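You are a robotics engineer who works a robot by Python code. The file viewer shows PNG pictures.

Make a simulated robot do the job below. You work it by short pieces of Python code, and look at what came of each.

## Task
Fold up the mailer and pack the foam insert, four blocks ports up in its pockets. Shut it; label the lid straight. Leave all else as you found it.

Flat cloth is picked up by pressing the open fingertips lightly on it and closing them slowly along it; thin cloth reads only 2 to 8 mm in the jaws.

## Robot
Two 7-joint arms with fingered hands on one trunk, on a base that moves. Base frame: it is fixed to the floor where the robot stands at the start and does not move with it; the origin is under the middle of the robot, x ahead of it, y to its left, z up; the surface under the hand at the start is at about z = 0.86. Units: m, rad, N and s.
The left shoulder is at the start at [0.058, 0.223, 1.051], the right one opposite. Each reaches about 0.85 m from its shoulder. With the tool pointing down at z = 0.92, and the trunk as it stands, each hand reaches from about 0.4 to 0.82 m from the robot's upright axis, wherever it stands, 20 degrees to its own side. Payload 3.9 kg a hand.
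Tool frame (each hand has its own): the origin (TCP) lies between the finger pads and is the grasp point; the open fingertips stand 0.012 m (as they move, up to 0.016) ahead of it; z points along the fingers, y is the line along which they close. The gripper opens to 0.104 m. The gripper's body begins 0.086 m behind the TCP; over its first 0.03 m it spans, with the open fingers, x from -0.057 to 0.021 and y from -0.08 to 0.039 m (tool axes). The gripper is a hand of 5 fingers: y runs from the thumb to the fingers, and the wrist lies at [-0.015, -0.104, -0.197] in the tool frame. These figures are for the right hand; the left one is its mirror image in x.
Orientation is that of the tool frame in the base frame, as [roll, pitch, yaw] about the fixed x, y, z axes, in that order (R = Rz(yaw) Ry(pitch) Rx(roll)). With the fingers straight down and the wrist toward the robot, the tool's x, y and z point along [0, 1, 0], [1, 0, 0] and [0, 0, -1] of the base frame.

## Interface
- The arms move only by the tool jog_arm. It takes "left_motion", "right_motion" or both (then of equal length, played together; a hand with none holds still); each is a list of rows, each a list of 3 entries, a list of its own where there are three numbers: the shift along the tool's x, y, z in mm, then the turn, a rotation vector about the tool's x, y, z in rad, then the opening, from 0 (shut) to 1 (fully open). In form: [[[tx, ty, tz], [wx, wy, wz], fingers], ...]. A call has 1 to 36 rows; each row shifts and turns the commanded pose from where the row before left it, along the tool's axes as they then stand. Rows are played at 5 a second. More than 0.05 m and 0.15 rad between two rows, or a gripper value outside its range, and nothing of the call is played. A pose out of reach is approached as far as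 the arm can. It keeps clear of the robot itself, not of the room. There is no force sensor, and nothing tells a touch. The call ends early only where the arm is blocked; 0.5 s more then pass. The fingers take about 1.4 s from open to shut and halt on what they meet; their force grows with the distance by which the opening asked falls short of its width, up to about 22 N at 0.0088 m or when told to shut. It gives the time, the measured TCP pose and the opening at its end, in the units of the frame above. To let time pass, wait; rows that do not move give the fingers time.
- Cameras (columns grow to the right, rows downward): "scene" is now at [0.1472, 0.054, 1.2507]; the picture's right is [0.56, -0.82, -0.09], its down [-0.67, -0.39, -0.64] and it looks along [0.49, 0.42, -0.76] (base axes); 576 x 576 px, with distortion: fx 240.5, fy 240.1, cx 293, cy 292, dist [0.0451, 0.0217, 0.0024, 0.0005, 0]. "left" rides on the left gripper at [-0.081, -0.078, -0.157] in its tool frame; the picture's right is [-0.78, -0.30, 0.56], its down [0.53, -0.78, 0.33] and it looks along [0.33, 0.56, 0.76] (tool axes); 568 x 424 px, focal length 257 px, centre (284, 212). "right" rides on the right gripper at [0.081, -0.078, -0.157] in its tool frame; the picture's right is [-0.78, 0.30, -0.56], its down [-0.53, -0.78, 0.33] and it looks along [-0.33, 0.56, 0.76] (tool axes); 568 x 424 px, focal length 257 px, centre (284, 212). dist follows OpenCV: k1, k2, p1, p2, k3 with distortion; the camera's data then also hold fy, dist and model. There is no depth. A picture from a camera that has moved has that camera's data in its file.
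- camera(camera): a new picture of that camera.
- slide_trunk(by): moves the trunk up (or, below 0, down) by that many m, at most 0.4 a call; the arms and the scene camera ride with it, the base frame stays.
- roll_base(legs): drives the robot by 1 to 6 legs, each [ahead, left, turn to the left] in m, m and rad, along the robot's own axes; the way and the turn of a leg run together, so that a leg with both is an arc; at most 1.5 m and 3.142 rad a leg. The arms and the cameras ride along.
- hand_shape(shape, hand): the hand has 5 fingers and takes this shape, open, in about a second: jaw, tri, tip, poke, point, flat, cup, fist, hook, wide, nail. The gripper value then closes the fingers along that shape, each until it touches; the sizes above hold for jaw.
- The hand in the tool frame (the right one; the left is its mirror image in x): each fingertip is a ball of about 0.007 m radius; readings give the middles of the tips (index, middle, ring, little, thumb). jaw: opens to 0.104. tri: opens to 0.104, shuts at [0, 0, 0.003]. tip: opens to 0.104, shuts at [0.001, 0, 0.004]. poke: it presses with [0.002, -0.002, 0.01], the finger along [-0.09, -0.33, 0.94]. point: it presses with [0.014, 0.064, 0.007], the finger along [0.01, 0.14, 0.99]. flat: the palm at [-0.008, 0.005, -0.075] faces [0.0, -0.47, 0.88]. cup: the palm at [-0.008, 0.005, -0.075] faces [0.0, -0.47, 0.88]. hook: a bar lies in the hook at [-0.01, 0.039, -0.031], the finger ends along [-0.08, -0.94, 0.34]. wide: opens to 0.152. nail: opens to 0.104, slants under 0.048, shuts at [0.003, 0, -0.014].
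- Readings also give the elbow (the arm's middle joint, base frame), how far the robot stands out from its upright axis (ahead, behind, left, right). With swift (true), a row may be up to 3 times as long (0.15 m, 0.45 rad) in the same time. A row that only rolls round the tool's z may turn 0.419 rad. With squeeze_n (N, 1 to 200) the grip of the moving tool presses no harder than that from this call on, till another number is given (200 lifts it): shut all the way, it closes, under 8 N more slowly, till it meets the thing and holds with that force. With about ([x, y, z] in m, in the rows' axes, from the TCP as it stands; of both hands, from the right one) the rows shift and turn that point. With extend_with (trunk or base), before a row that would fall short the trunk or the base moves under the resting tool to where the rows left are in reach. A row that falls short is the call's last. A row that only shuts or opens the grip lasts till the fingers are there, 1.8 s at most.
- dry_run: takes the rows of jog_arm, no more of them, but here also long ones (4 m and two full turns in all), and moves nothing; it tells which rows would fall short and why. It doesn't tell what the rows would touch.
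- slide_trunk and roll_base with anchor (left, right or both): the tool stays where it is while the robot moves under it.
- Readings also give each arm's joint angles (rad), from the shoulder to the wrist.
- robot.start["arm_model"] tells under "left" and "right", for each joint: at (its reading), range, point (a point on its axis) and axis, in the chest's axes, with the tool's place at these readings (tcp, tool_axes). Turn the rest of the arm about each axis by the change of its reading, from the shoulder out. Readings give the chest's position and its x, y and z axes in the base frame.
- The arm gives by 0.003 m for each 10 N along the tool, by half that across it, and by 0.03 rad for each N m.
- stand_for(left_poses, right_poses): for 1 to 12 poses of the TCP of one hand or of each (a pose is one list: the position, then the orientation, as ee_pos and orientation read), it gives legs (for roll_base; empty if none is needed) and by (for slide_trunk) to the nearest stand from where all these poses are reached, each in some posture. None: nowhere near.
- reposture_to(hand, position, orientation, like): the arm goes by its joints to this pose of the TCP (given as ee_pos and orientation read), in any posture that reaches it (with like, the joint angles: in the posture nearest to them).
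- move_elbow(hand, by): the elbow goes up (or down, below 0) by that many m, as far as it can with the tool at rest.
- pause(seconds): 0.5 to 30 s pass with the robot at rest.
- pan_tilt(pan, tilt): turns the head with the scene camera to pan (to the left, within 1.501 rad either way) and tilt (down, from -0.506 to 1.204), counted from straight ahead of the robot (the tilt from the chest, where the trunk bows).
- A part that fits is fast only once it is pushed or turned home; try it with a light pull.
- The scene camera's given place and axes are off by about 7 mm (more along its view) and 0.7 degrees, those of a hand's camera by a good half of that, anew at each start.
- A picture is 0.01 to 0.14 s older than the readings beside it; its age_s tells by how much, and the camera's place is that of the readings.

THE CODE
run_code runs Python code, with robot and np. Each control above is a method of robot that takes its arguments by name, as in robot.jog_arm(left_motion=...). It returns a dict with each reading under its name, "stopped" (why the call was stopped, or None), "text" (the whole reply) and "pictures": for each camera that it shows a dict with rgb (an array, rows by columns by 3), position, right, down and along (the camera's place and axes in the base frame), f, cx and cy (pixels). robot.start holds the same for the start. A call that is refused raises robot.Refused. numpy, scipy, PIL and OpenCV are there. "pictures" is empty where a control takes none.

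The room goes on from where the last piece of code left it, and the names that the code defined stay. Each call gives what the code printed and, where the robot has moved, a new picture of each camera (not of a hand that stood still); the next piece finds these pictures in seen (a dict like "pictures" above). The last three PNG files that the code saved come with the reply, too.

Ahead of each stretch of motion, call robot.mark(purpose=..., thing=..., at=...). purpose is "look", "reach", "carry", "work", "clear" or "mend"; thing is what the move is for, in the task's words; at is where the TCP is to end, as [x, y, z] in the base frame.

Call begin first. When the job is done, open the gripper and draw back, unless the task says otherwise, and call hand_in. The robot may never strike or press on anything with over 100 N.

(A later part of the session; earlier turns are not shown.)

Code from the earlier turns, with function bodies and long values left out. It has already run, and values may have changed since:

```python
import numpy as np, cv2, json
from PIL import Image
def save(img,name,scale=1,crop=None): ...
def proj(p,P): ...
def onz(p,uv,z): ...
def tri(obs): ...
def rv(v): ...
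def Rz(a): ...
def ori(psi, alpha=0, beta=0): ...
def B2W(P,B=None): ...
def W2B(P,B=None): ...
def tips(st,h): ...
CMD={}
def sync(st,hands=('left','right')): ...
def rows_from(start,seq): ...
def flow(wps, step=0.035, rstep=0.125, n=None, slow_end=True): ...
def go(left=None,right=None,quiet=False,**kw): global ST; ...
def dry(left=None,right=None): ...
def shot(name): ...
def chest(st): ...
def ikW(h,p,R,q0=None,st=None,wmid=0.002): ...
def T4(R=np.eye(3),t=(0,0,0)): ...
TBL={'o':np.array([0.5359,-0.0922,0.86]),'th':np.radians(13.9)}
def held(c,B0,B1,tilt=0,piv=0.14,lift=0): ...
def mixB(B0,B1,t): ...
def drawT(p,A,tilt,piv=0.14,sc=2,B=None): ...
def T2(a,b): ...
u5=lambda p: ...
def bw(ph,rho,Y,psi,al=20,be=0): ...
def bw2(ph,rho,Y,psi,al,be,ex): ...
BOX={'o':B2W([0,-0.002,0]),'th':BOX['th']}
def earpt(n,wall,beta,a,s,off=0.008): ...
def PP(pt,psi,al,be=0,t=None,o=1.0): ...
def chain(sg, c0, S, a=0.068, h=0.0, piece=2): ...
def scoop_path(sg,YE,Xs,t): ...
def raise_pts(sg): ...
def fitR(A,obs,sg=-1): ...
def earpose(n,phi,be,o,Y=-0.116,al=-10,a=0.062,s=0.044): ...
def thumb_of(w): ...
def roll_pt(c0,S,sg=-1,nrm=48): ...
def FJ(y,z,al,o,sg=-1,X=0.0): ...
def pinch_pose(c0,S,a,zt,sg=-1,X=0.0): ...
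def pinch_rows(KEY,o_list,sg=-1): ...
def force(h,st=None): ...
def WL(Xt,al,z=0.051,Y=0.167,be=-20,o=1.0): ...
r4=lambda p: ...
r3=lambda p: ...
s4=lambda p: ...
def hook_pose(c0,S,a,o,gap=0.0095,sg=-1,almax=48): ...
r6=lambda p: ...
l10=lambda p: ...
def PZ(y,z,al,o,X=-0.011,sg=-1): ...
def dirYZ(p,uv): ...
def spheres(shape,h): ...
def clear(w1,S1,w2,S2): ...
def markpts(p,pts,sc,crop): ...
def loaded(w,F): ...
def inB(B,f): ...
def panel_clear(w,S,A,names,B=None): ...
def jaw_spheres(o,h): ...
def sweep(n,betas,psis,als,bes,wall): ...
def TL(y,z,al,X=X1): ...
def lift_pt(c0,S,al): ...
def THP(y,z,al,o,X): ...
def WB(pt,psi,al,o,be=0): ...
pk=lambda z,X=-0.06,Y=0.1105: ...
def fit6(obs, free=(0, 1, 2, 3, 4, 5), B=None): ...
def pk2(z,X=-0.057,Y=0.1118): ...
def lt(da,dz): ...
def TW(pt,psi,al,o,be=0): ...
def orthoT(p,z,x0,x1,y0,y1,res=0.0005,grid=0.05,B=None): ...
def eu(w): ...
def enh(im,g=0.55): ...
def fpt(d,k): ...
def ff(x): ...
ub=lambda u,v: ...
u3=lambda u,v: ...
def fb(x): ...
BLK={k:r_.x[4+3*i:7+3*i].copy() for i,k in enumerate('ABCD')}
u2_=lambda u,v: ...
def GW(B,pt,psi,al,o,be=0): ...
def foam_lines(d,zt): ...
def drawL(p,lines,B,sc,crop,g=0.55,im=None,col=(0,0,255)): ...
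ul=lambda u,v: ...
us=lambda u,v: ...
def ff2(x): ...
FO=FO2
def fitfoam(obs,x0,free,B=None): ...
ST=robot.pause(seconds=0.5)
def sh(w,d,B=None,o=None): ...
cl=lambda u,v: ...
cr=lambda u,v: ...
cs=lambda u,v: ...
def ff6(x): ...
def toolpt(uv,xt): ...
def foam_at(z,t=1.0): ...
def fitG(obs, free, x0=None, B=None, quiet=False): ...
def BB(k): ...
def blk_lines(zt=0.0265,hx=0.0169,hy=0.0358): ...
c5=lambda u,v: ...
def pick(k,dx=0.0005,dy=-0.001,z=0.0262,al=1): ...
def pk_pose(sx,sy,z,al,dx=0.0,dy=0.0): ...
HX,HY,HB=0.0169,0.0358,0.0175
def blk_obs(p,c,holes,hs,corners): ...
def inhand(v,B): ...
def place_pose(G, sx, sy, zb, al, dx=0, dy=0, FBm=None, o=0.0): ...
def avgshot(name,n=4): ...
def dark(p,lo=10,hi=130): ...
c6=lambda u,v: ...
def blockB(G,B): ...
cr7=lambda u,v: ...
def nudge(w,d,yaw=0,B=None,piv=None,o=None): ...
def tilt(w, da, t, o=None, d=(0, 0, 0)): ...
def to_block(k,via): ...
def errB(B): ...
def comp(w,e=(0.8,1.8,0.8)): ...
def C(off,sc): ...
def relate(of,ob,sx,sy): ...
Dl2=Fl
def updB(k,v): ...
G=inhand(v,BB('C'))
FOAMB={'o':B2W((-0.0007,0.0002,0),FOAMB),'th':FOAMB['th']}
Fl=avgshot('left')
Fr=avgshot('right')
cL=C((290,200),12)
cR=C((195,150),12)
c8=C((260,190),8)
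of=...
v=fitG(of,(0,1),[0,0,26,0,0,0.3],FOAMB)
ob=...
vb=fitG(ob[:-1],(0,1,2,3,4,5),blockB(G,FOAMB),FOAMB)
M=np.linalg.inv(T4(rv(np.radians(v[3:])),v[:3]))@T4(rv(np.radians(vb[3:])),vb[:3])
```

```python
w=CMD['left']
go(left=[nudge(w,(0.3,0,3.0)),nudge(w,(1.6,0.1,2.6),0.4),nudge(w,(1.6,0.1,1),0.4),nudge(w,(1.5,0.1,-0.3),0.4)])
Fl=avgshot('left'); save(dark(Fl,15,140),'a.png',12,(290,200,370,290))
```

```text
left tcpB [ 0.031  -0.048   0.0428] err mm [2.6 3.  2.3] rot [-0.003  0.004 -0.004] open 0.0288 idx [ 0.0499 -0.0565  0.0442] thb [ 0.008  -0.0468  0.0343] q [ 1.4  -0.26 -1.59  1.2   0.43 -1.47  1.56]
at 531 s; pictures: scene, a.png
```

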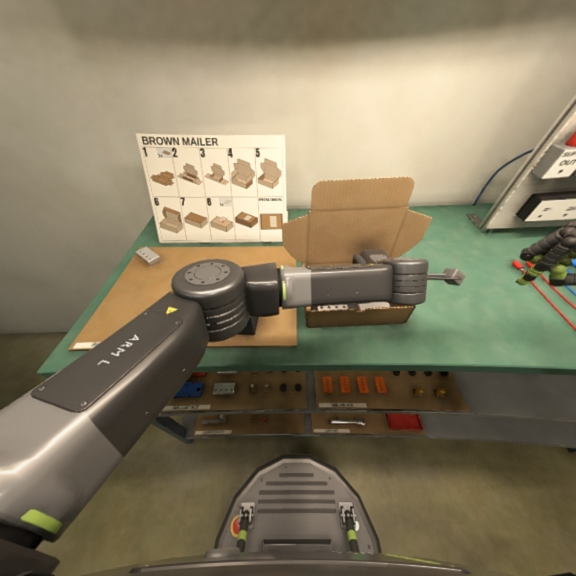

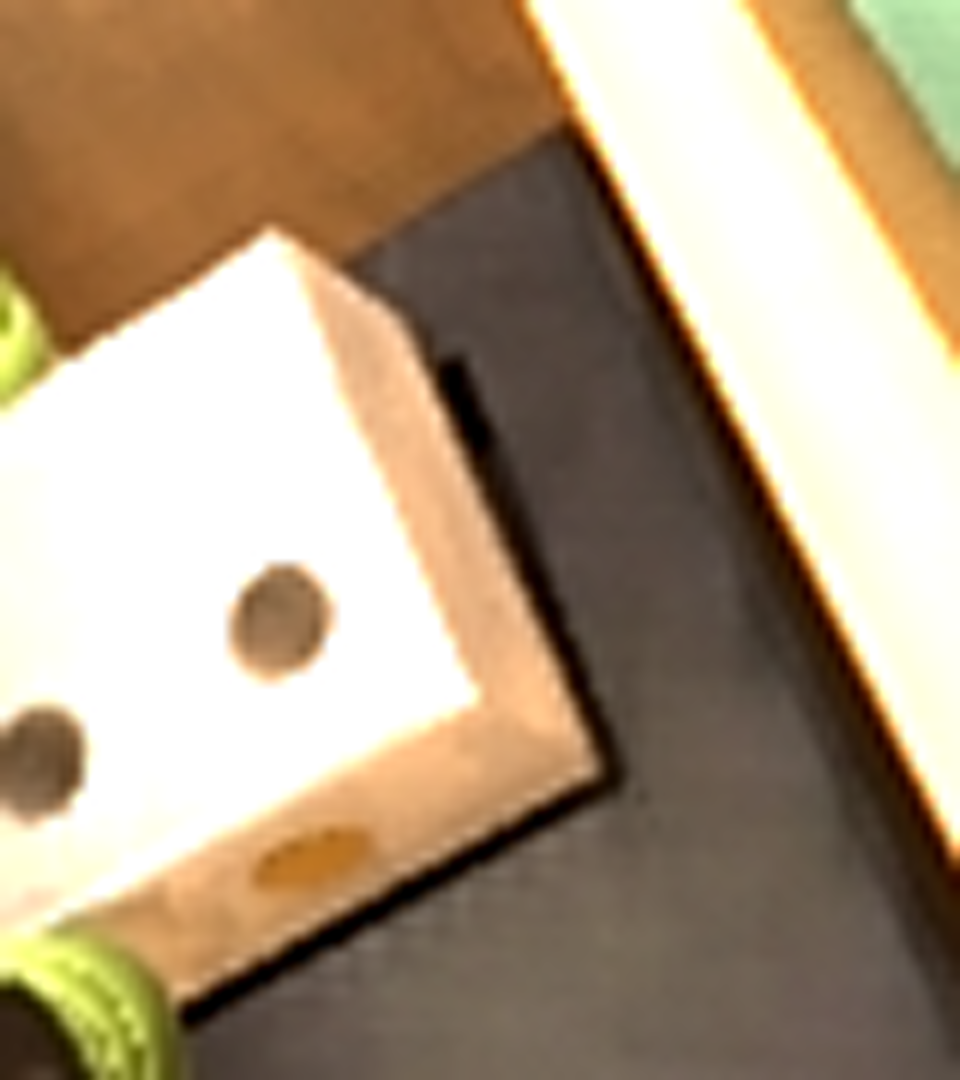

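```python
w=CMD['left']; w1=nudge(w,(-0.7,0,0.8)); w3=[w1[0],w1[1],0.335]
robot.mark(purpose='clear',thing='block',at=[float(v) for v in w1[0]+[0,0,0.07]])
go(left=[w1,w3,nudge(w3,(-1,0,4))])
print(np.round(np.array(ST['left_fingertips'])[[0,1,4]],4))
Fl=avgshot('left'); Fr=shot('right'); save(dark(Fl,10,200),'a.png',8,(260,190,380,320)); save(enh(Fr['rgb'],0.7),'c.png',7,(160,90,310,240))
```

```text
left tcpB [ 0.0296 -0.0493  0.0452] err mm [ 2.9  1.7 -0.1] rot [-0.001  0.004 -0.003] open 0.0344 idx [ 0.0533 -0.0584  0.0487] thb [ 0.0032 -0.0489  0.0353] q [ 1.4  -0.26 -1.59  1.21  0.43 -1.48  1.56]
[[-0.0087  0.0239  0.0032]
 [ 0.0091  0.0227  0.0035]
 [-0.0002 -0.0281  0.0023]]
at 533 s; pictures: scene, left, a.png, c.png
```

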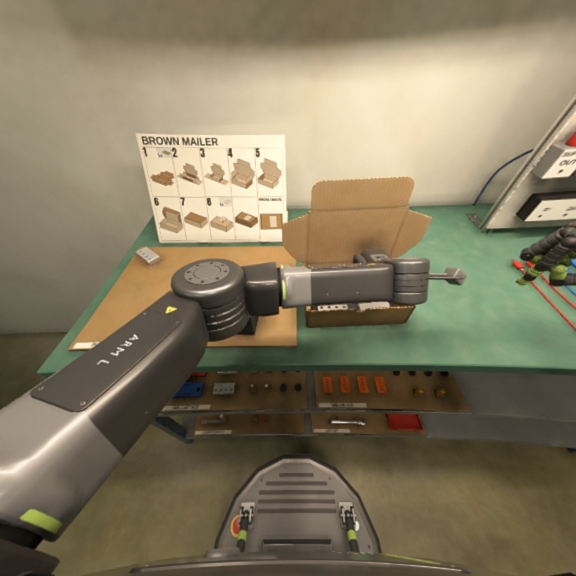

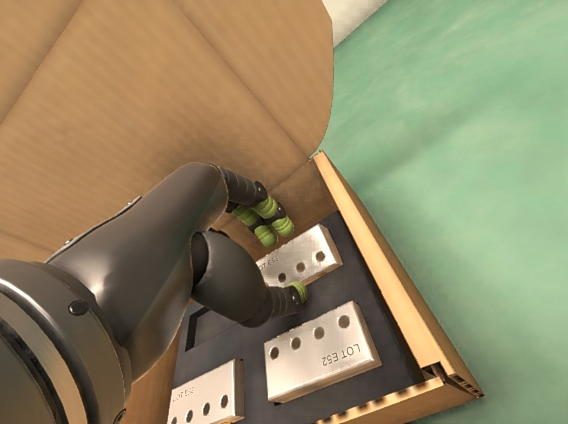

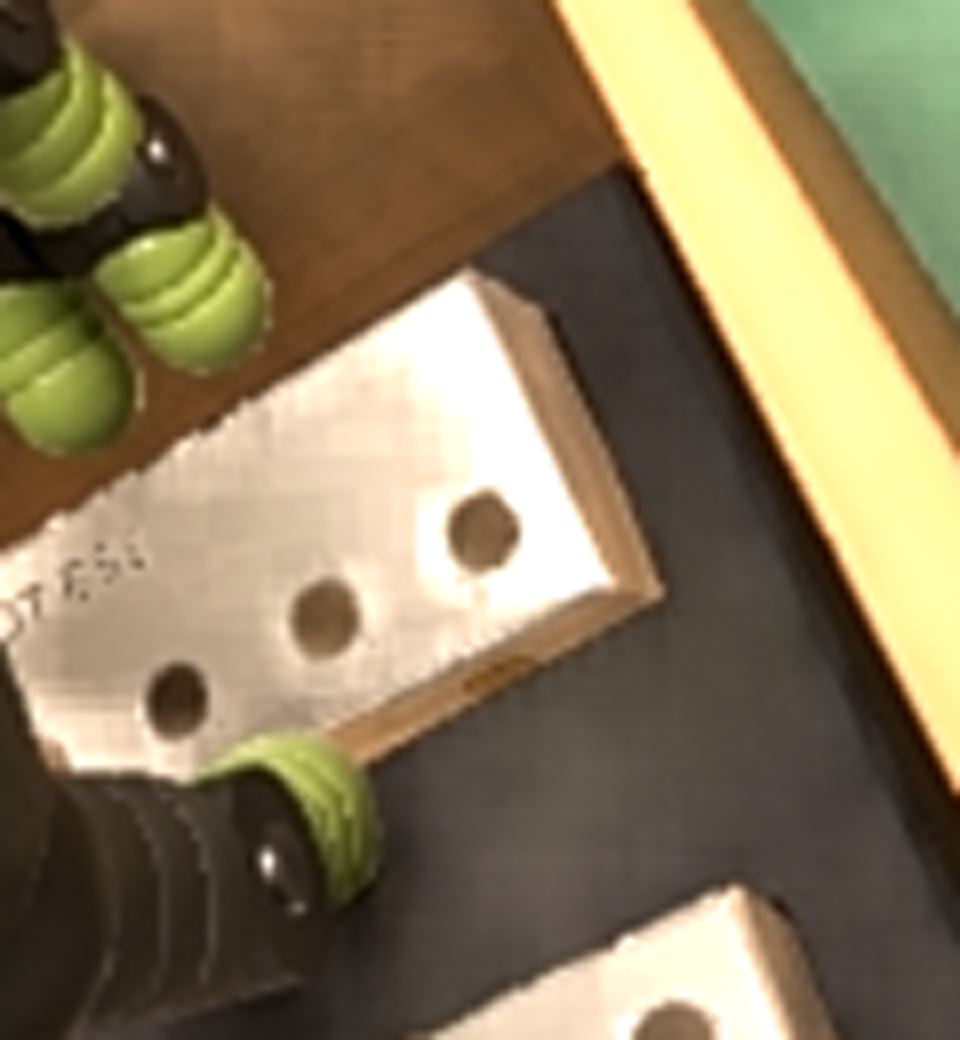

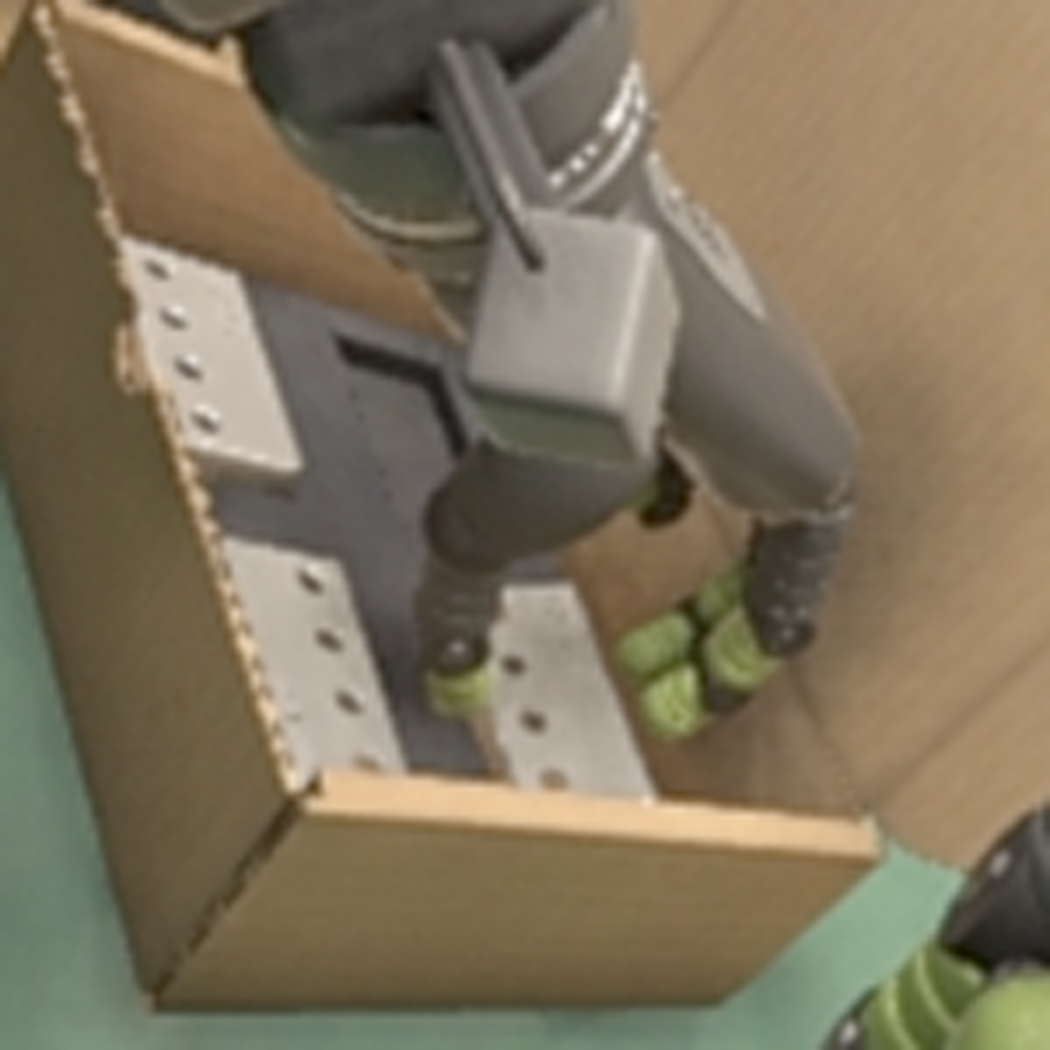

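```python
cR=C((160,90),7)
ob=blk_obs(Fl,c8,[(483,530),(324,618),(177,699)],-1,[((1,-1,0),(470,267)),((-1,-1,0),(614,586))])+blk_obs(Fr,cR,[(554,779),(533,720),(512,664)],-1,[((1,1,0),(572,582))])
vb=fitG(ob,(0,1,2,3,4,5),[33,-50,38,0,-10,0],FOAMB)
M=np.linalg.inv(T4(rv(np.radians(v[3:])),v[:3]))@T4(rv(np.radians(vb[3:])),vb[:3])
for a,b in[(1,-1),(-1,-1),(1,1),(-1,1)]: print((a,b),np.round((M@[a*HX*1000,b*HY*1000,-HB*1000,1])[:3]-[33,-50.2,0],1))
ob=blk_obs(Fl,lambda u,v:np.array((u,v),float),[(343.5,321.5),(319.5,332.5),(296,342.5),(274,352)],1,[])+blk_obs(Fr,cR,[None,(348,703),(328,639),(310,580)],1,[])
vA=fitG(ob,(0,1,2,3,4,5),[-33,-50,35,0,0,0],FOAMB)
print(W2B(tips(ST,'left'),FOAMB)[[0,1,4]])
```

```text
t mm, rot deg [ 31.  -48.9  39.8   0.4 -17.5  -1.7] res [ 0.5  0.3  0.4  0.  -0.2  0.  -0.  -0.3 -0.7 -0.4 -0.5  0.2 -0.4  0.  -0.2 -0.3  0.3 -0.1]
(1, -1) [ 17.  -35.6   1.7]
(-1, -1) [-15.2 -34.4  -8.4]
(1, 1) [19.4 36.   2.6]
(-1, 1) [-12.8  37.2  -7.6]
t mm, rot deg [-33.4 -50.3  35.2  -1.   -3.2  -1.4] res [ 0.6 -0.2 -0.5 -0.2 -0.3 -0.   0.3 -0.2 -0.5 -0.4 -0.3 -0.  -0.3  0. ]
[[ 0.0592 -0.0588  0.0487]
 [ 0.0581 -0.041   0.048 ]
 [ 0.0089 -0.0504  0.0353]]
at 533 s; pictures: none, as the robot has not moved
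```

```python
w=CMD['left']; tf=np.array([0,0.0233,0.0033]); e=errB(FOAMB)*1000; print(e)
def FT(X,Y,z,al,o=0.335):
    R=Rz(FOAMB['th'])@ori(0,al,0); return [B2W((np.array([X,Y,z])-[2.6,2.2,0.3])/1000,FOAMB)-R@tf,R,o]
robot.mark(purpose='mend',thing='block',at=[float(v) for v in FT(46,-40,41,5)[0]])
go(left=[FT(55,-46,54,17),FT(50.5,-41,53.5,16),FT(49.5,-40,48.5,12),FT(47.5,-40,44,8),FT(45.5,-40,40.5,4.5),FT(45.5,-40,40.5,4.5)])
print(W2B(tips(ST,'left'),FOAMB)[[0,1,4]],force('left'))
Fl=avgshot('left'); Fr=shot('right'); save(dark(Fl,10,200),'a.png',8,(260,190,380,320)); save(enh(Fr['rgb'],0.7),'c.png',7,(160,90,310,240))
```

```text
[ 2.8447  1.7161 -0.1219]
left tcpB [ 0.0152 -0.04    0.0443] err mm [1.3 1.  2.6] rot [-0.004  0.     0.003] open 0.0336 idx [ 0.0391 -0.0491  0.043 ] thb [-0.0095 -0.0397  0.039 ] q [ 1.39 -0.24 -1.48  1.19  0.59 -1.51  1.44]
[[ 0.0448 -0.0498  0.043 ]
 [ 0.0456 -0.0325  0.0423]
 [-0.004  -0.0414  0.039 ]] [9.5 6.8 9.2]
at 534 s; pictures: scene, left, a.png, c.png
```

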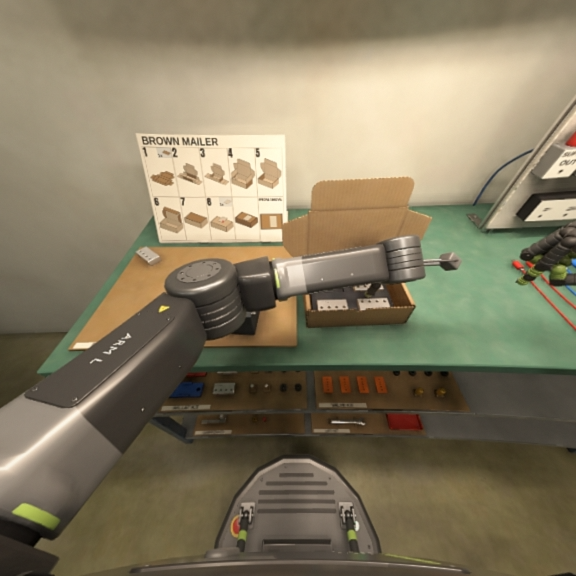

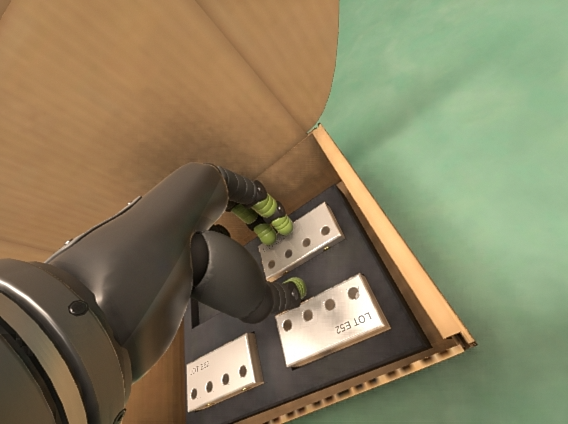

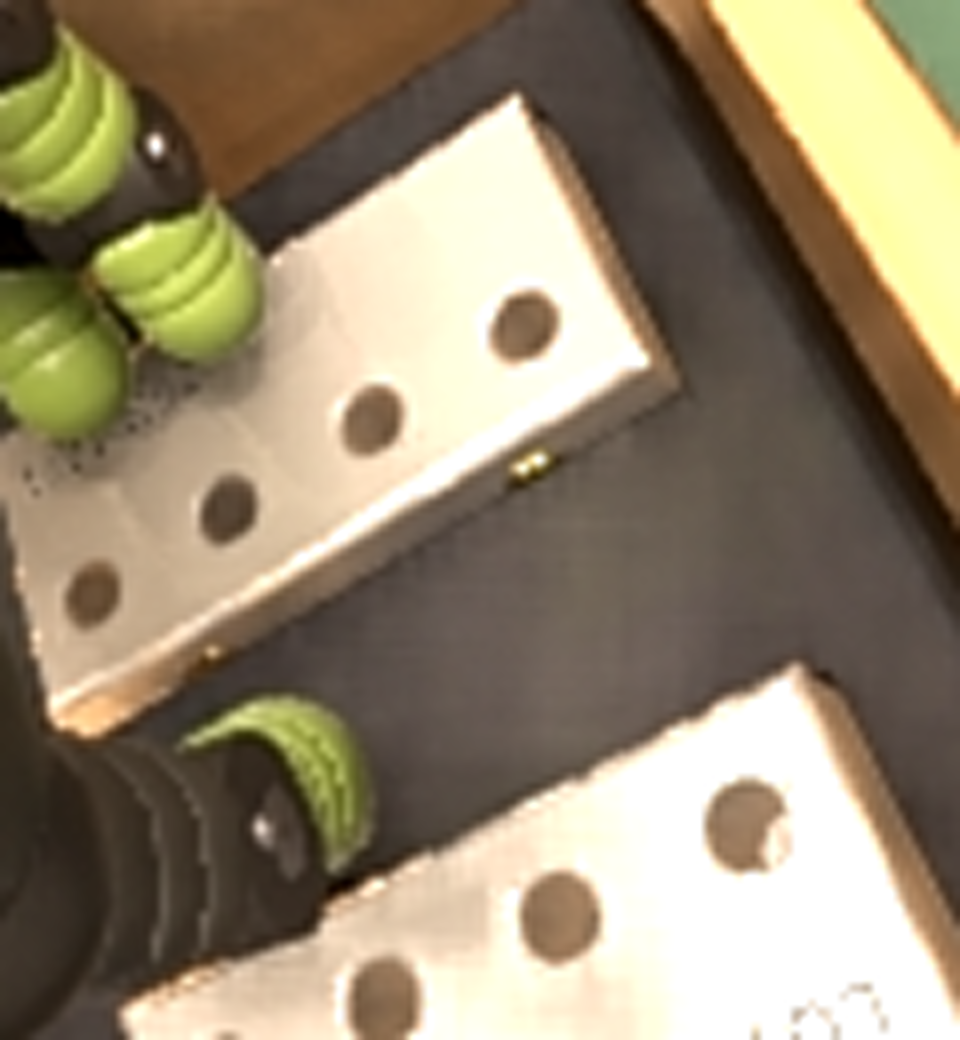

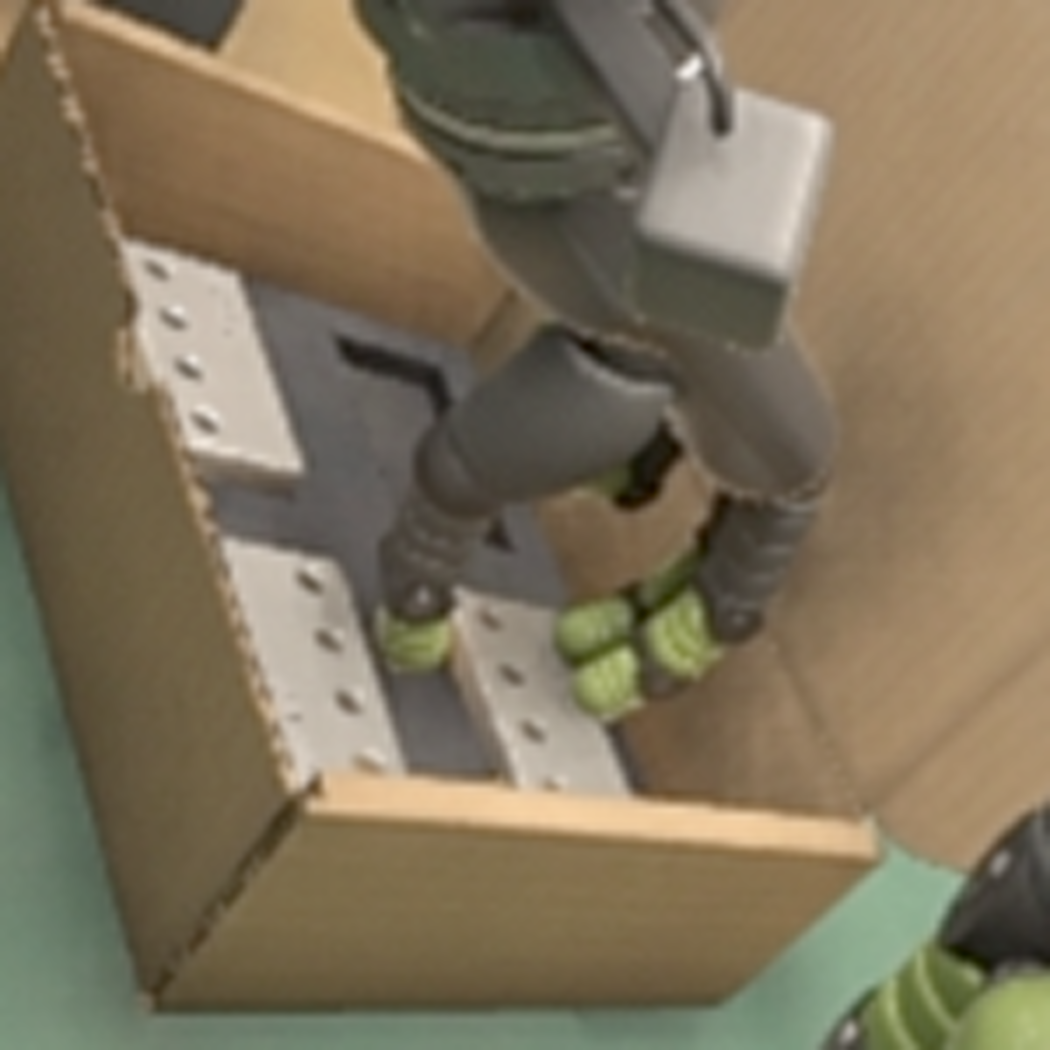

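```python
save(Dl2['rgb'],'a.png',10,(325,50,415,135))
for al in(2,8,15):
    g=GW(BB('D'),(0.001,0,0.0265),0,al,0.42)
    q,e,W=ikW('left',g[0],g[1],np.array([1.0,0.5,-0.8,0.8,0.5,-0.5,0.0])); print(al,np.round(q,2),e)
g=GW(BB('D'),(0.001,0,0.0265),0,2,0.42)
print(robot.dry_run(left_motion=rows_from(CMD['left'],[TW((-0.02,0.2,0.13),0,2,0.42),TW((0.0,0.55,0.13),-20,2,0.42),g]))['text'])
print(robot.stand_for(left_poses=[eu(g),eu(place_pose(G,1,1,0,12))])['text'])
```

```text
2 [ 1.44  0.53 -0.89  0.13  1.61 -1.16 -1.23] 0.011576542933732795
8 [ 1.4   0.54 -0.67  0.13  1.53 -1.16 -1.31] 0.007308976501504293
15 [ 1.35  0.56 -0.48  0.14  1.51 -1.16 -1.39] 0.00372326649408165
left hand would fall short: row 3 (row 3: the arm is stretched; short by 0.017 m and 0.017 rad; the last pose is in reach with the trunk moved by -0.05 m; with extend_with the robot looks for a place from which the rows are in reach)
left fingertips at the last pose, as now bent (base frame): [[0.546, 0.655, 0.883], [0.554, 0.671, 0.883], [0.53, 0.699, 0.941], [0.533, 0.71, 0.947], [0.505, 0.683, 0.882]]
legs: [[0.0, 0.15, 0.0], [0.0, 0.0, -0.262]]
by: -0.1
at 534 s; pictures: scene, a.png
```

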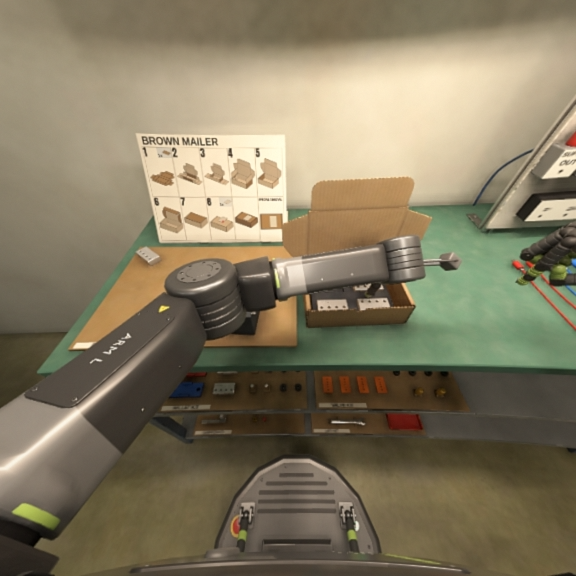

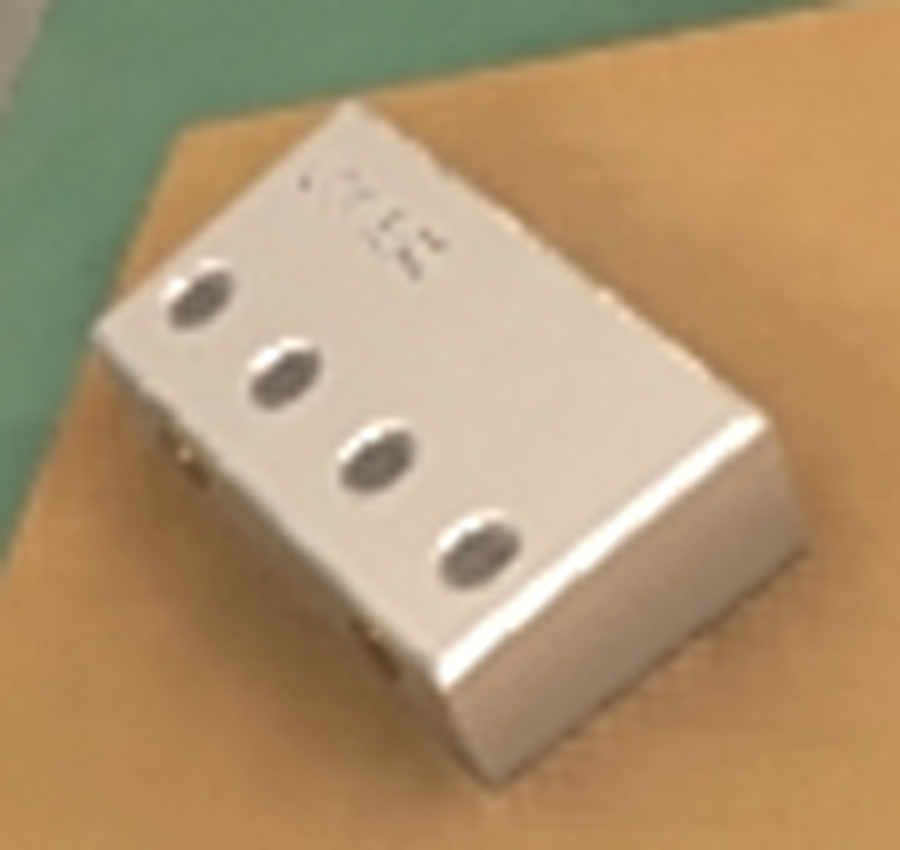

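```python
c10=C((325,50),10)
ob=blk_obs(Dl2,c10,[(479,553),(378,459),(284,374),(198,296)],-1,[((1,-1,0),(772,420)),((-1,-1,0),(442,688)),((1,1,0),(352,97)),((-1,1,0),(92,332))])
v=fitG(ob,(0,1,2,5),[0,0,27,0,0,0],BB('D')); v=fitG(ob,(0,1,5),[0,0,27.5,0,0,0],BB('D')); updB('D',v); print(BLK['D'])
w=CMD['left']
robot.mark(purpose='reach',thing='block',at=[float(x) for x in B2W((0.001,0,0.026),BB('D'))])
sq=flow([w,nudge(w,(-4,2,25),o=0.36),GW(BOX,(-0.012,-0.01,0.112),-2,4,0.42),TW((-0.015,0.38,0.15),-14,3,0.46),TW((0.06,0.60,0.165),-27,3,0.46),TW((0.13,0.70,0.165),-35,3,0.46)],step=0.04)
dry(left=sq); go(left=sq)
ST=robot.slide_trunk(by=-0.08); sync(ST); CMD['left'][2]=0.46; CMD['right'][2]=1.0
print(W2B(CMD['left'][0],TBL),W2B(CMD['right'][0],TBL),W2B(chest(ST)[0],TBL))
hvk=GW(BB('D'),(0.001,-0.001,0.054),0,1.5,0.46); sq=flow([CMD['left'],hvk],step=0.03)
dry(left=sq+[GW(BB('D'),(0.001,-0.001,0.026),0,1.5,0.46)])
```

```text
t mm, rot deg [ 2.7  1.2 28.1  0.   0.  -2.5] res [-0.1  0.7 -0.1  0.8  0.   0.6  0.1  0.5  0.  -0.7 -0.2 -1.   0.5 -0.5 -0.2 -0.3]
t mm, rot deg [ 2.9  1.9 27.5  0.   0.  -2.5] res [-0.2  0.7 -0.1  0.7  0.1  0.6  0.2  0.5 -0.1 -0.7 -0.2 -1.   0.5 -0.4 -0.1 -0.2]
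[178.0497 742.6689 -39.9587]
every row is in reach
left fingertips at the last pose, as now bent (base frame): [[0.514, 0.604, 1.021], [0.521, 0.621, 1.021], [0.494, 0.648, 1.08], [0.497, 0.659, 1.085], [0.471, 0.63, 1.02]]
left tcpB [0.145  0.539  0.1642] err mm [-0.1  2.4 -0.8] rot [-0.003  0.002 -0.002] open 0.0461 idx [0.1634 0.5138 0.1613] thb [0.1202 0.558  0.1598] q [ 1.57  0.89 -1.22  0.95  1.75 -1.21 -0.61]
[0.1309 0.7034 0.0847] [-0.0966 -0.0909  0.1001] [-0.4865  0.3078  0.2156]
every row is in reach
left fingertips at the last pose, as now bent (base frame): [[0.554, 0.648, 0.882], [0.563, 0.664, 0.882], [0.534, 0.696, 0.941], [0.538, 0.706, 0.947], [0.502, 0.683, 0.881]]
at 540 s; pictures: scene, right, left
```

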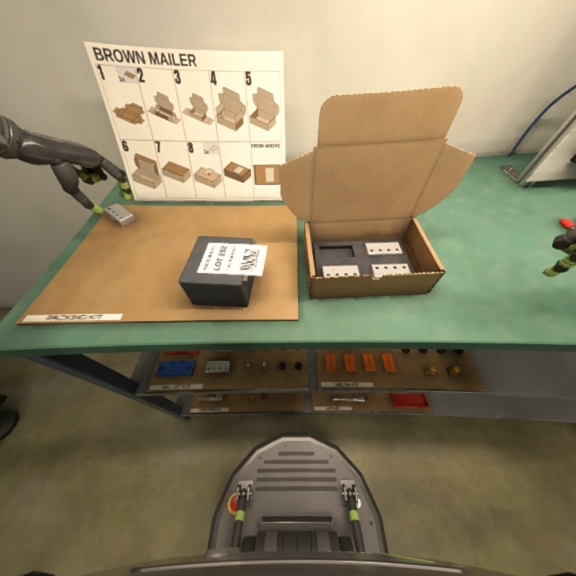

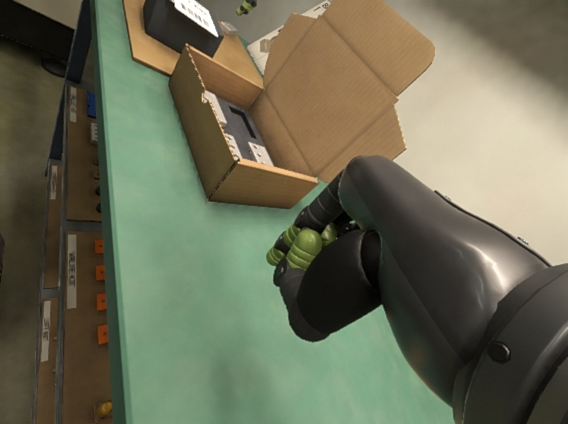

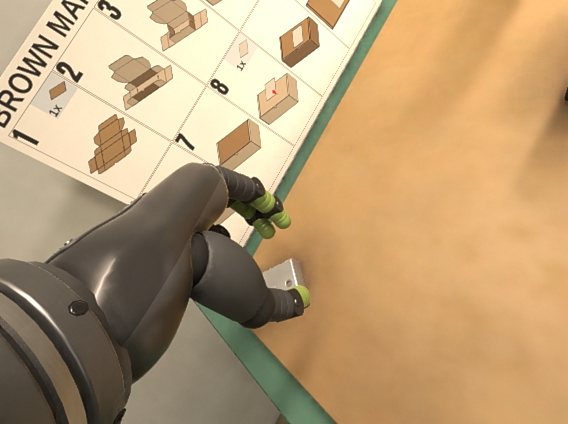

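```python
Fl=shot('left')
print([W2B(onz(Fl,np.array(uv,float),0.862),TBL)[0] for uv in[(300,140),(383,0)]])
go(left=sq)
Fl=shot('left'); Fs=shot('scene')
Image.fromarray(drawL(Fl,blk_lines(0.0275),BB('D'),5,(200,150,400,350),0.9)).save('a.png')
```

```text
[array([0.2703, 0.5587, 0.002 ]), array([0.2622, 0.3163, 0.002 ])]
left tcpB [0.1954 0.5749 0.0537] err mm [ 0.8 -1.3 -0.3] rot [-0.003  0.001  0.001] open 0.0461 idx [0.2116 0.5483 0.05  ] thb [0.1723 0.596  0.05  ] q [ 1.6   0.62 -0.62  0.42  1.28 -1.44 -1.01]
at 541 s; pictures: scene, left, a.png
```

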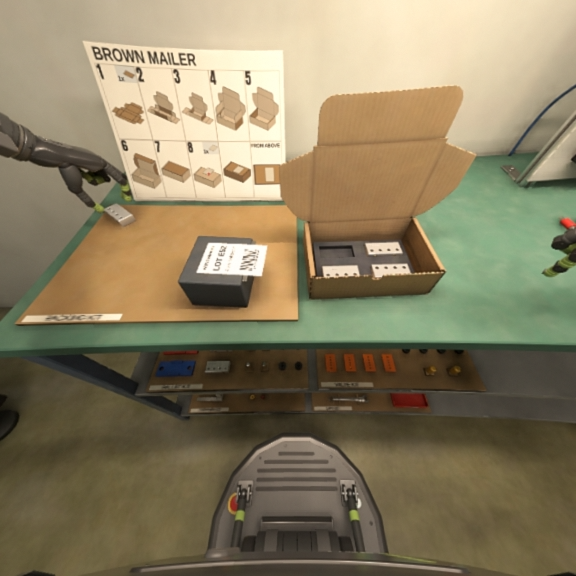

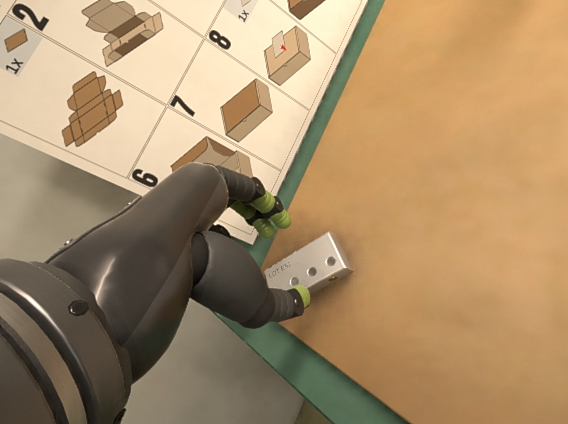

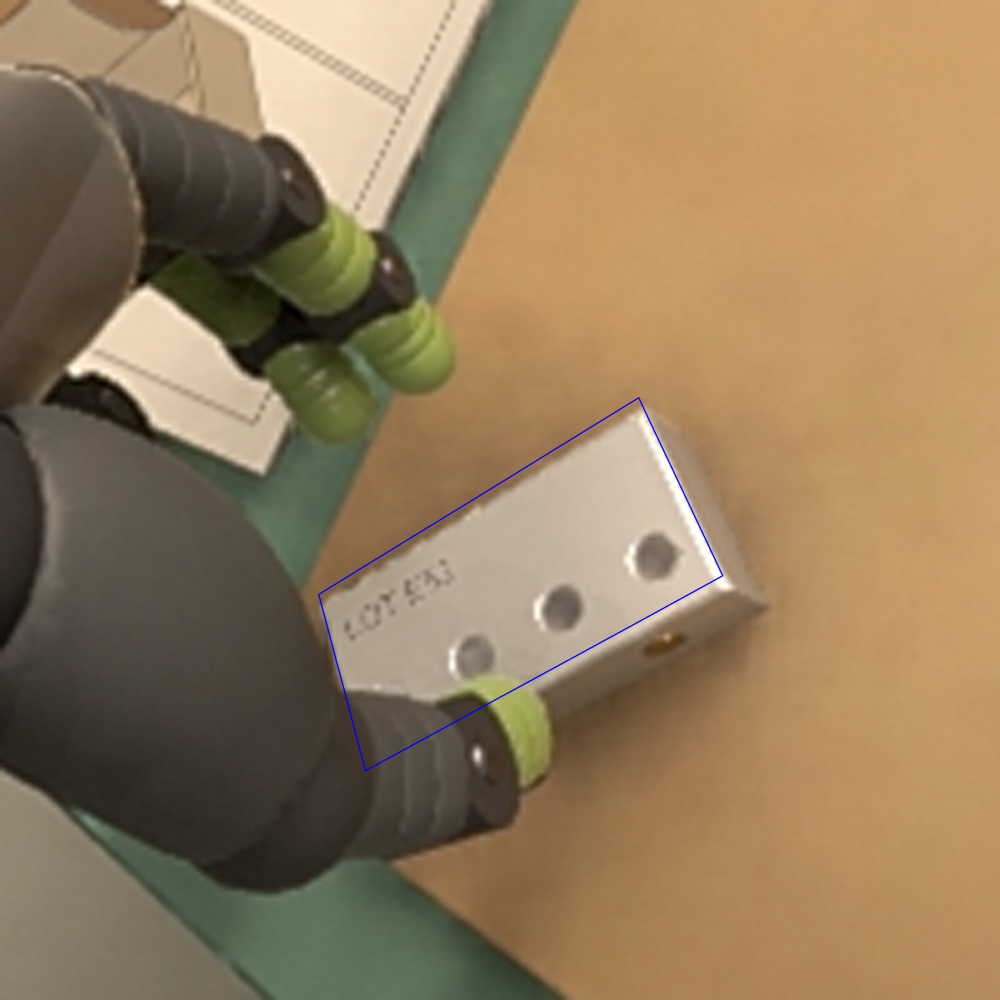

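```python
ob=blk_obs(Fl,c5,[(653,556),(560,608),(472,656)],-1,[((1,-1,0),(645,407)),((-1,-1,0),(731,586)),((1,1,0),(322,602)),((-1,-1,1),(768,605))])
v=fitG(ob,(0,1,2,5),[0,0,27,0,0,0],BB('D')); 
X_,e=tri([(Fl,c5(653,556)),(Dl2,c10(479,553))]); print(W2B(X_,BB('D')),e)
v=fitG(ob,(0,1,5),[0,0,27.5,0,0,0],BB('D')); updB('D',v)
g=pick('D',dx=0.0012,dy=0.0,z=0.0274,al=1.0)
Fl=shot('left'); save(Fl['rgb'],'a.png',5,(200,150,400,350))
```

```text
t mm, rot deg [-1.4 -0.1 27.5  0.   0.  -0.4] res [ 0.6  0.3  0.5  0.2  0.5  0.4 -0.4 -0.5 -0.9 -0.2 -0.3 -0.5 -0.   0.2]
[-0.0077 -0.0264  0.0268] [array([-0.7, -0.7]), array([-0.4,  0.8])]
t mm, rot deg [-1.4 -0.1 27.5  0.   0.  -0.4] res [ 0.6  0.3  0.5  0.2  0.5  0.4 -0.4 -0.5 -0.9 -0.2 -0.3 -0.5 -0.   0.2]
left tcpB [0.1942 0.5774 0.0267] err mm [-0.1 -0.3 -0.7] rot [0.002 0.004 0.007] open 0.0287 idx [0.2039 0.5568 0.0222] thb [0.176  0.5933 0.0239] q [ 1.55  0.62 -0.61  0.43  1.28 -1.42 -1.03]
[[-0.0089  0.0209  0.0048]
 [ 0.008   0.0197  0.0043]
 [-0.0003 -0.0242  0.0025]]
at 544 s; pictures: scene, left, a.png
```

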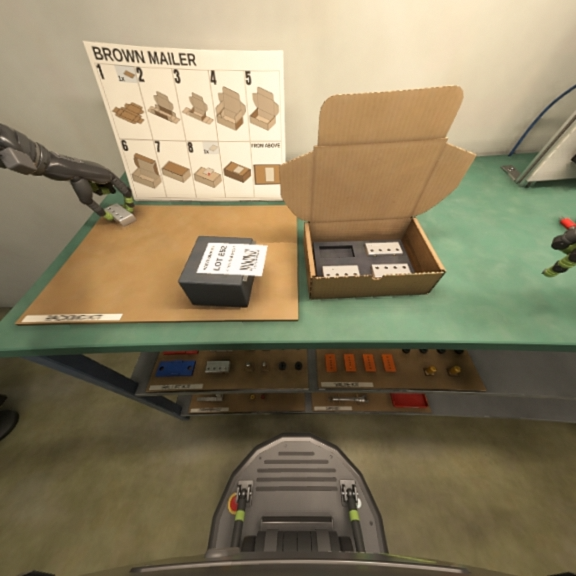

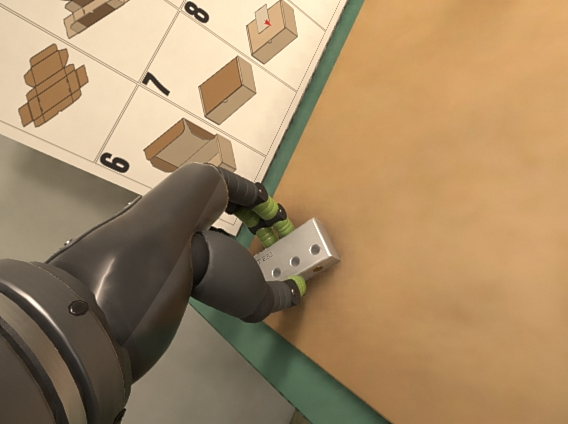

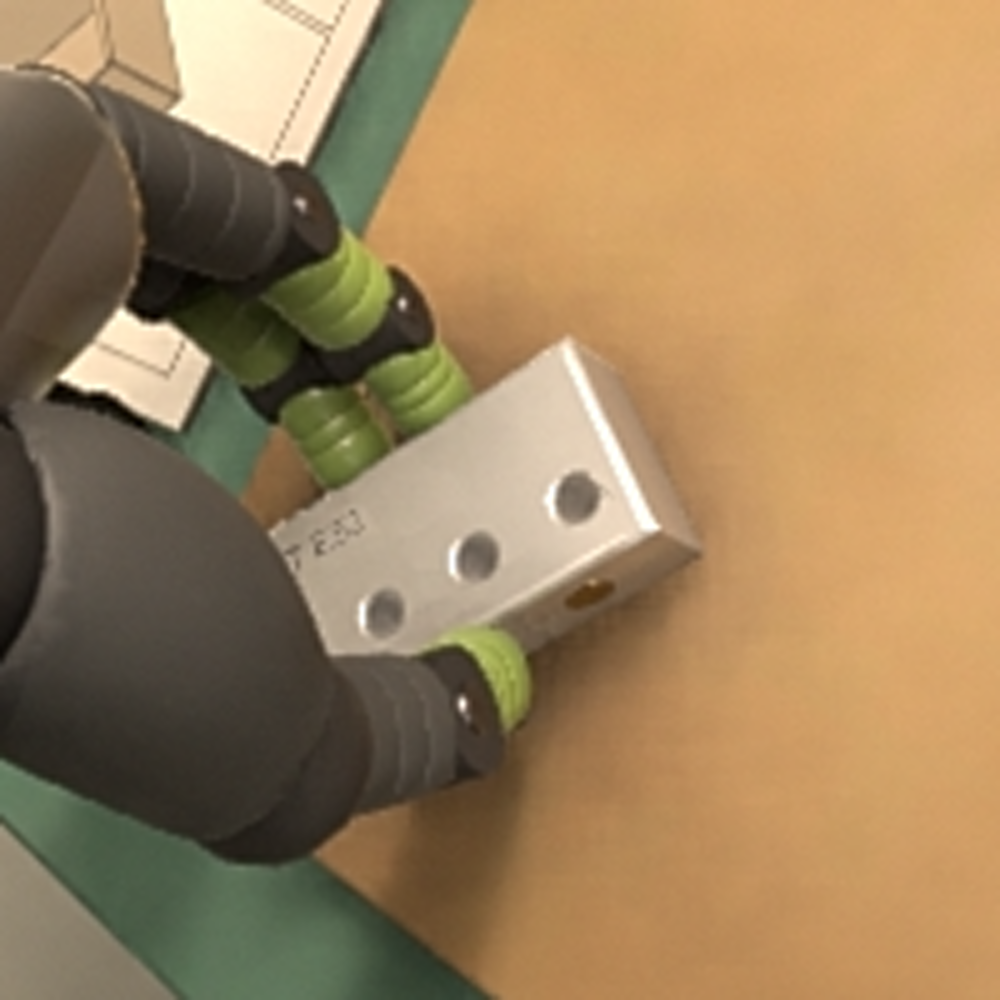

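```python
ob=blk_obs(Fl,c5,[(574,497),(474,556),(381,613)],-1,[((1,-1,0),(569,336)),((-1,-1,0),(655,526)),((-1,-1,1),(703,553))])
v=fitG(ob,(0,1,2,5),[0,0,27,0,0,0],BB('D')); G=inhand(v,BB('D')); print(np.round(G[:3],4))
FOAMB={'o':B2W((0.0009,0.0004,0),FOAMB),'th':FOAMB['th']+np.radians(0.3)}; ZF=0.026
hv=comp(place_pose(G,1,1,0.0075,14,0.0),(1.8,1.5,0.5))
print(W2B(hv[0]))
sq=flow([g,sh(g,(0,0,0.02)),TW((0.14,0.71,0.085),-35,3,0),TW((0.03,0.54,0.135),-18,7,0),TW((-0.012,0.36,0.138),-4,12,0),place_pose(G,1,1,0.068,14,-0.022,0.008),place_pose(G,1,1,0.025,14,-0.007,-0.001),hv],step=0.038)
dry(left=sq)
robot.mark(purpose='carry',thing='block',at=[float(v) for v in place_pose(G,1,1,0.001,14)[0]])
go(left=sq)
Fl=avgshot('left'); Fr=shot('right'); save(dark(Fl,10,200),'a.png',5,(230,130,450,350)); save(enh(Fr['rgb'],0.7),'c.png',8,(180,50,310,180))
```

```text
t mm, rot deg [ 1.7 -1.  27.6  0.   0.  -0.2] res [ 0.6  0.3  0.4  0.2  0.1 -0.2 -0.4 -0.7 -0.5  0.2 -0.1 -0. ]
[[-0.011   0.9999 -0.001  -0.0008]
 [ 0.9998  0.011   0.0136  0.0003]
 [ 0.0136 -0.0009 -0.9999 -0.0009]]
[0.0239 0.051  0.049 ]
every row is in reach
left fingertips at the last pose, as now bent (base frame): [[0.534, 0.114, 0.91], [0.529, 0.131, 0.909], [0.483, 0.136, 0.965], [0.478, 0.145, 0.971], [0.49, 0.111, 0.899]]
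left tcpB [0.024  0.0491 0.048 ] err mm [ 0.1 -1.9 -1. ] rot [0.004 0.002 0.002] open 0.0286 idx [0.0454 0.0401 0.0486] thb [0.0012 0.0489 0.0395] q [ 1.74  0.05 -1.57  1.71  0.69 -1.66  1.66]
at 549 s; pictures: scene, left, a.png, c.png
```

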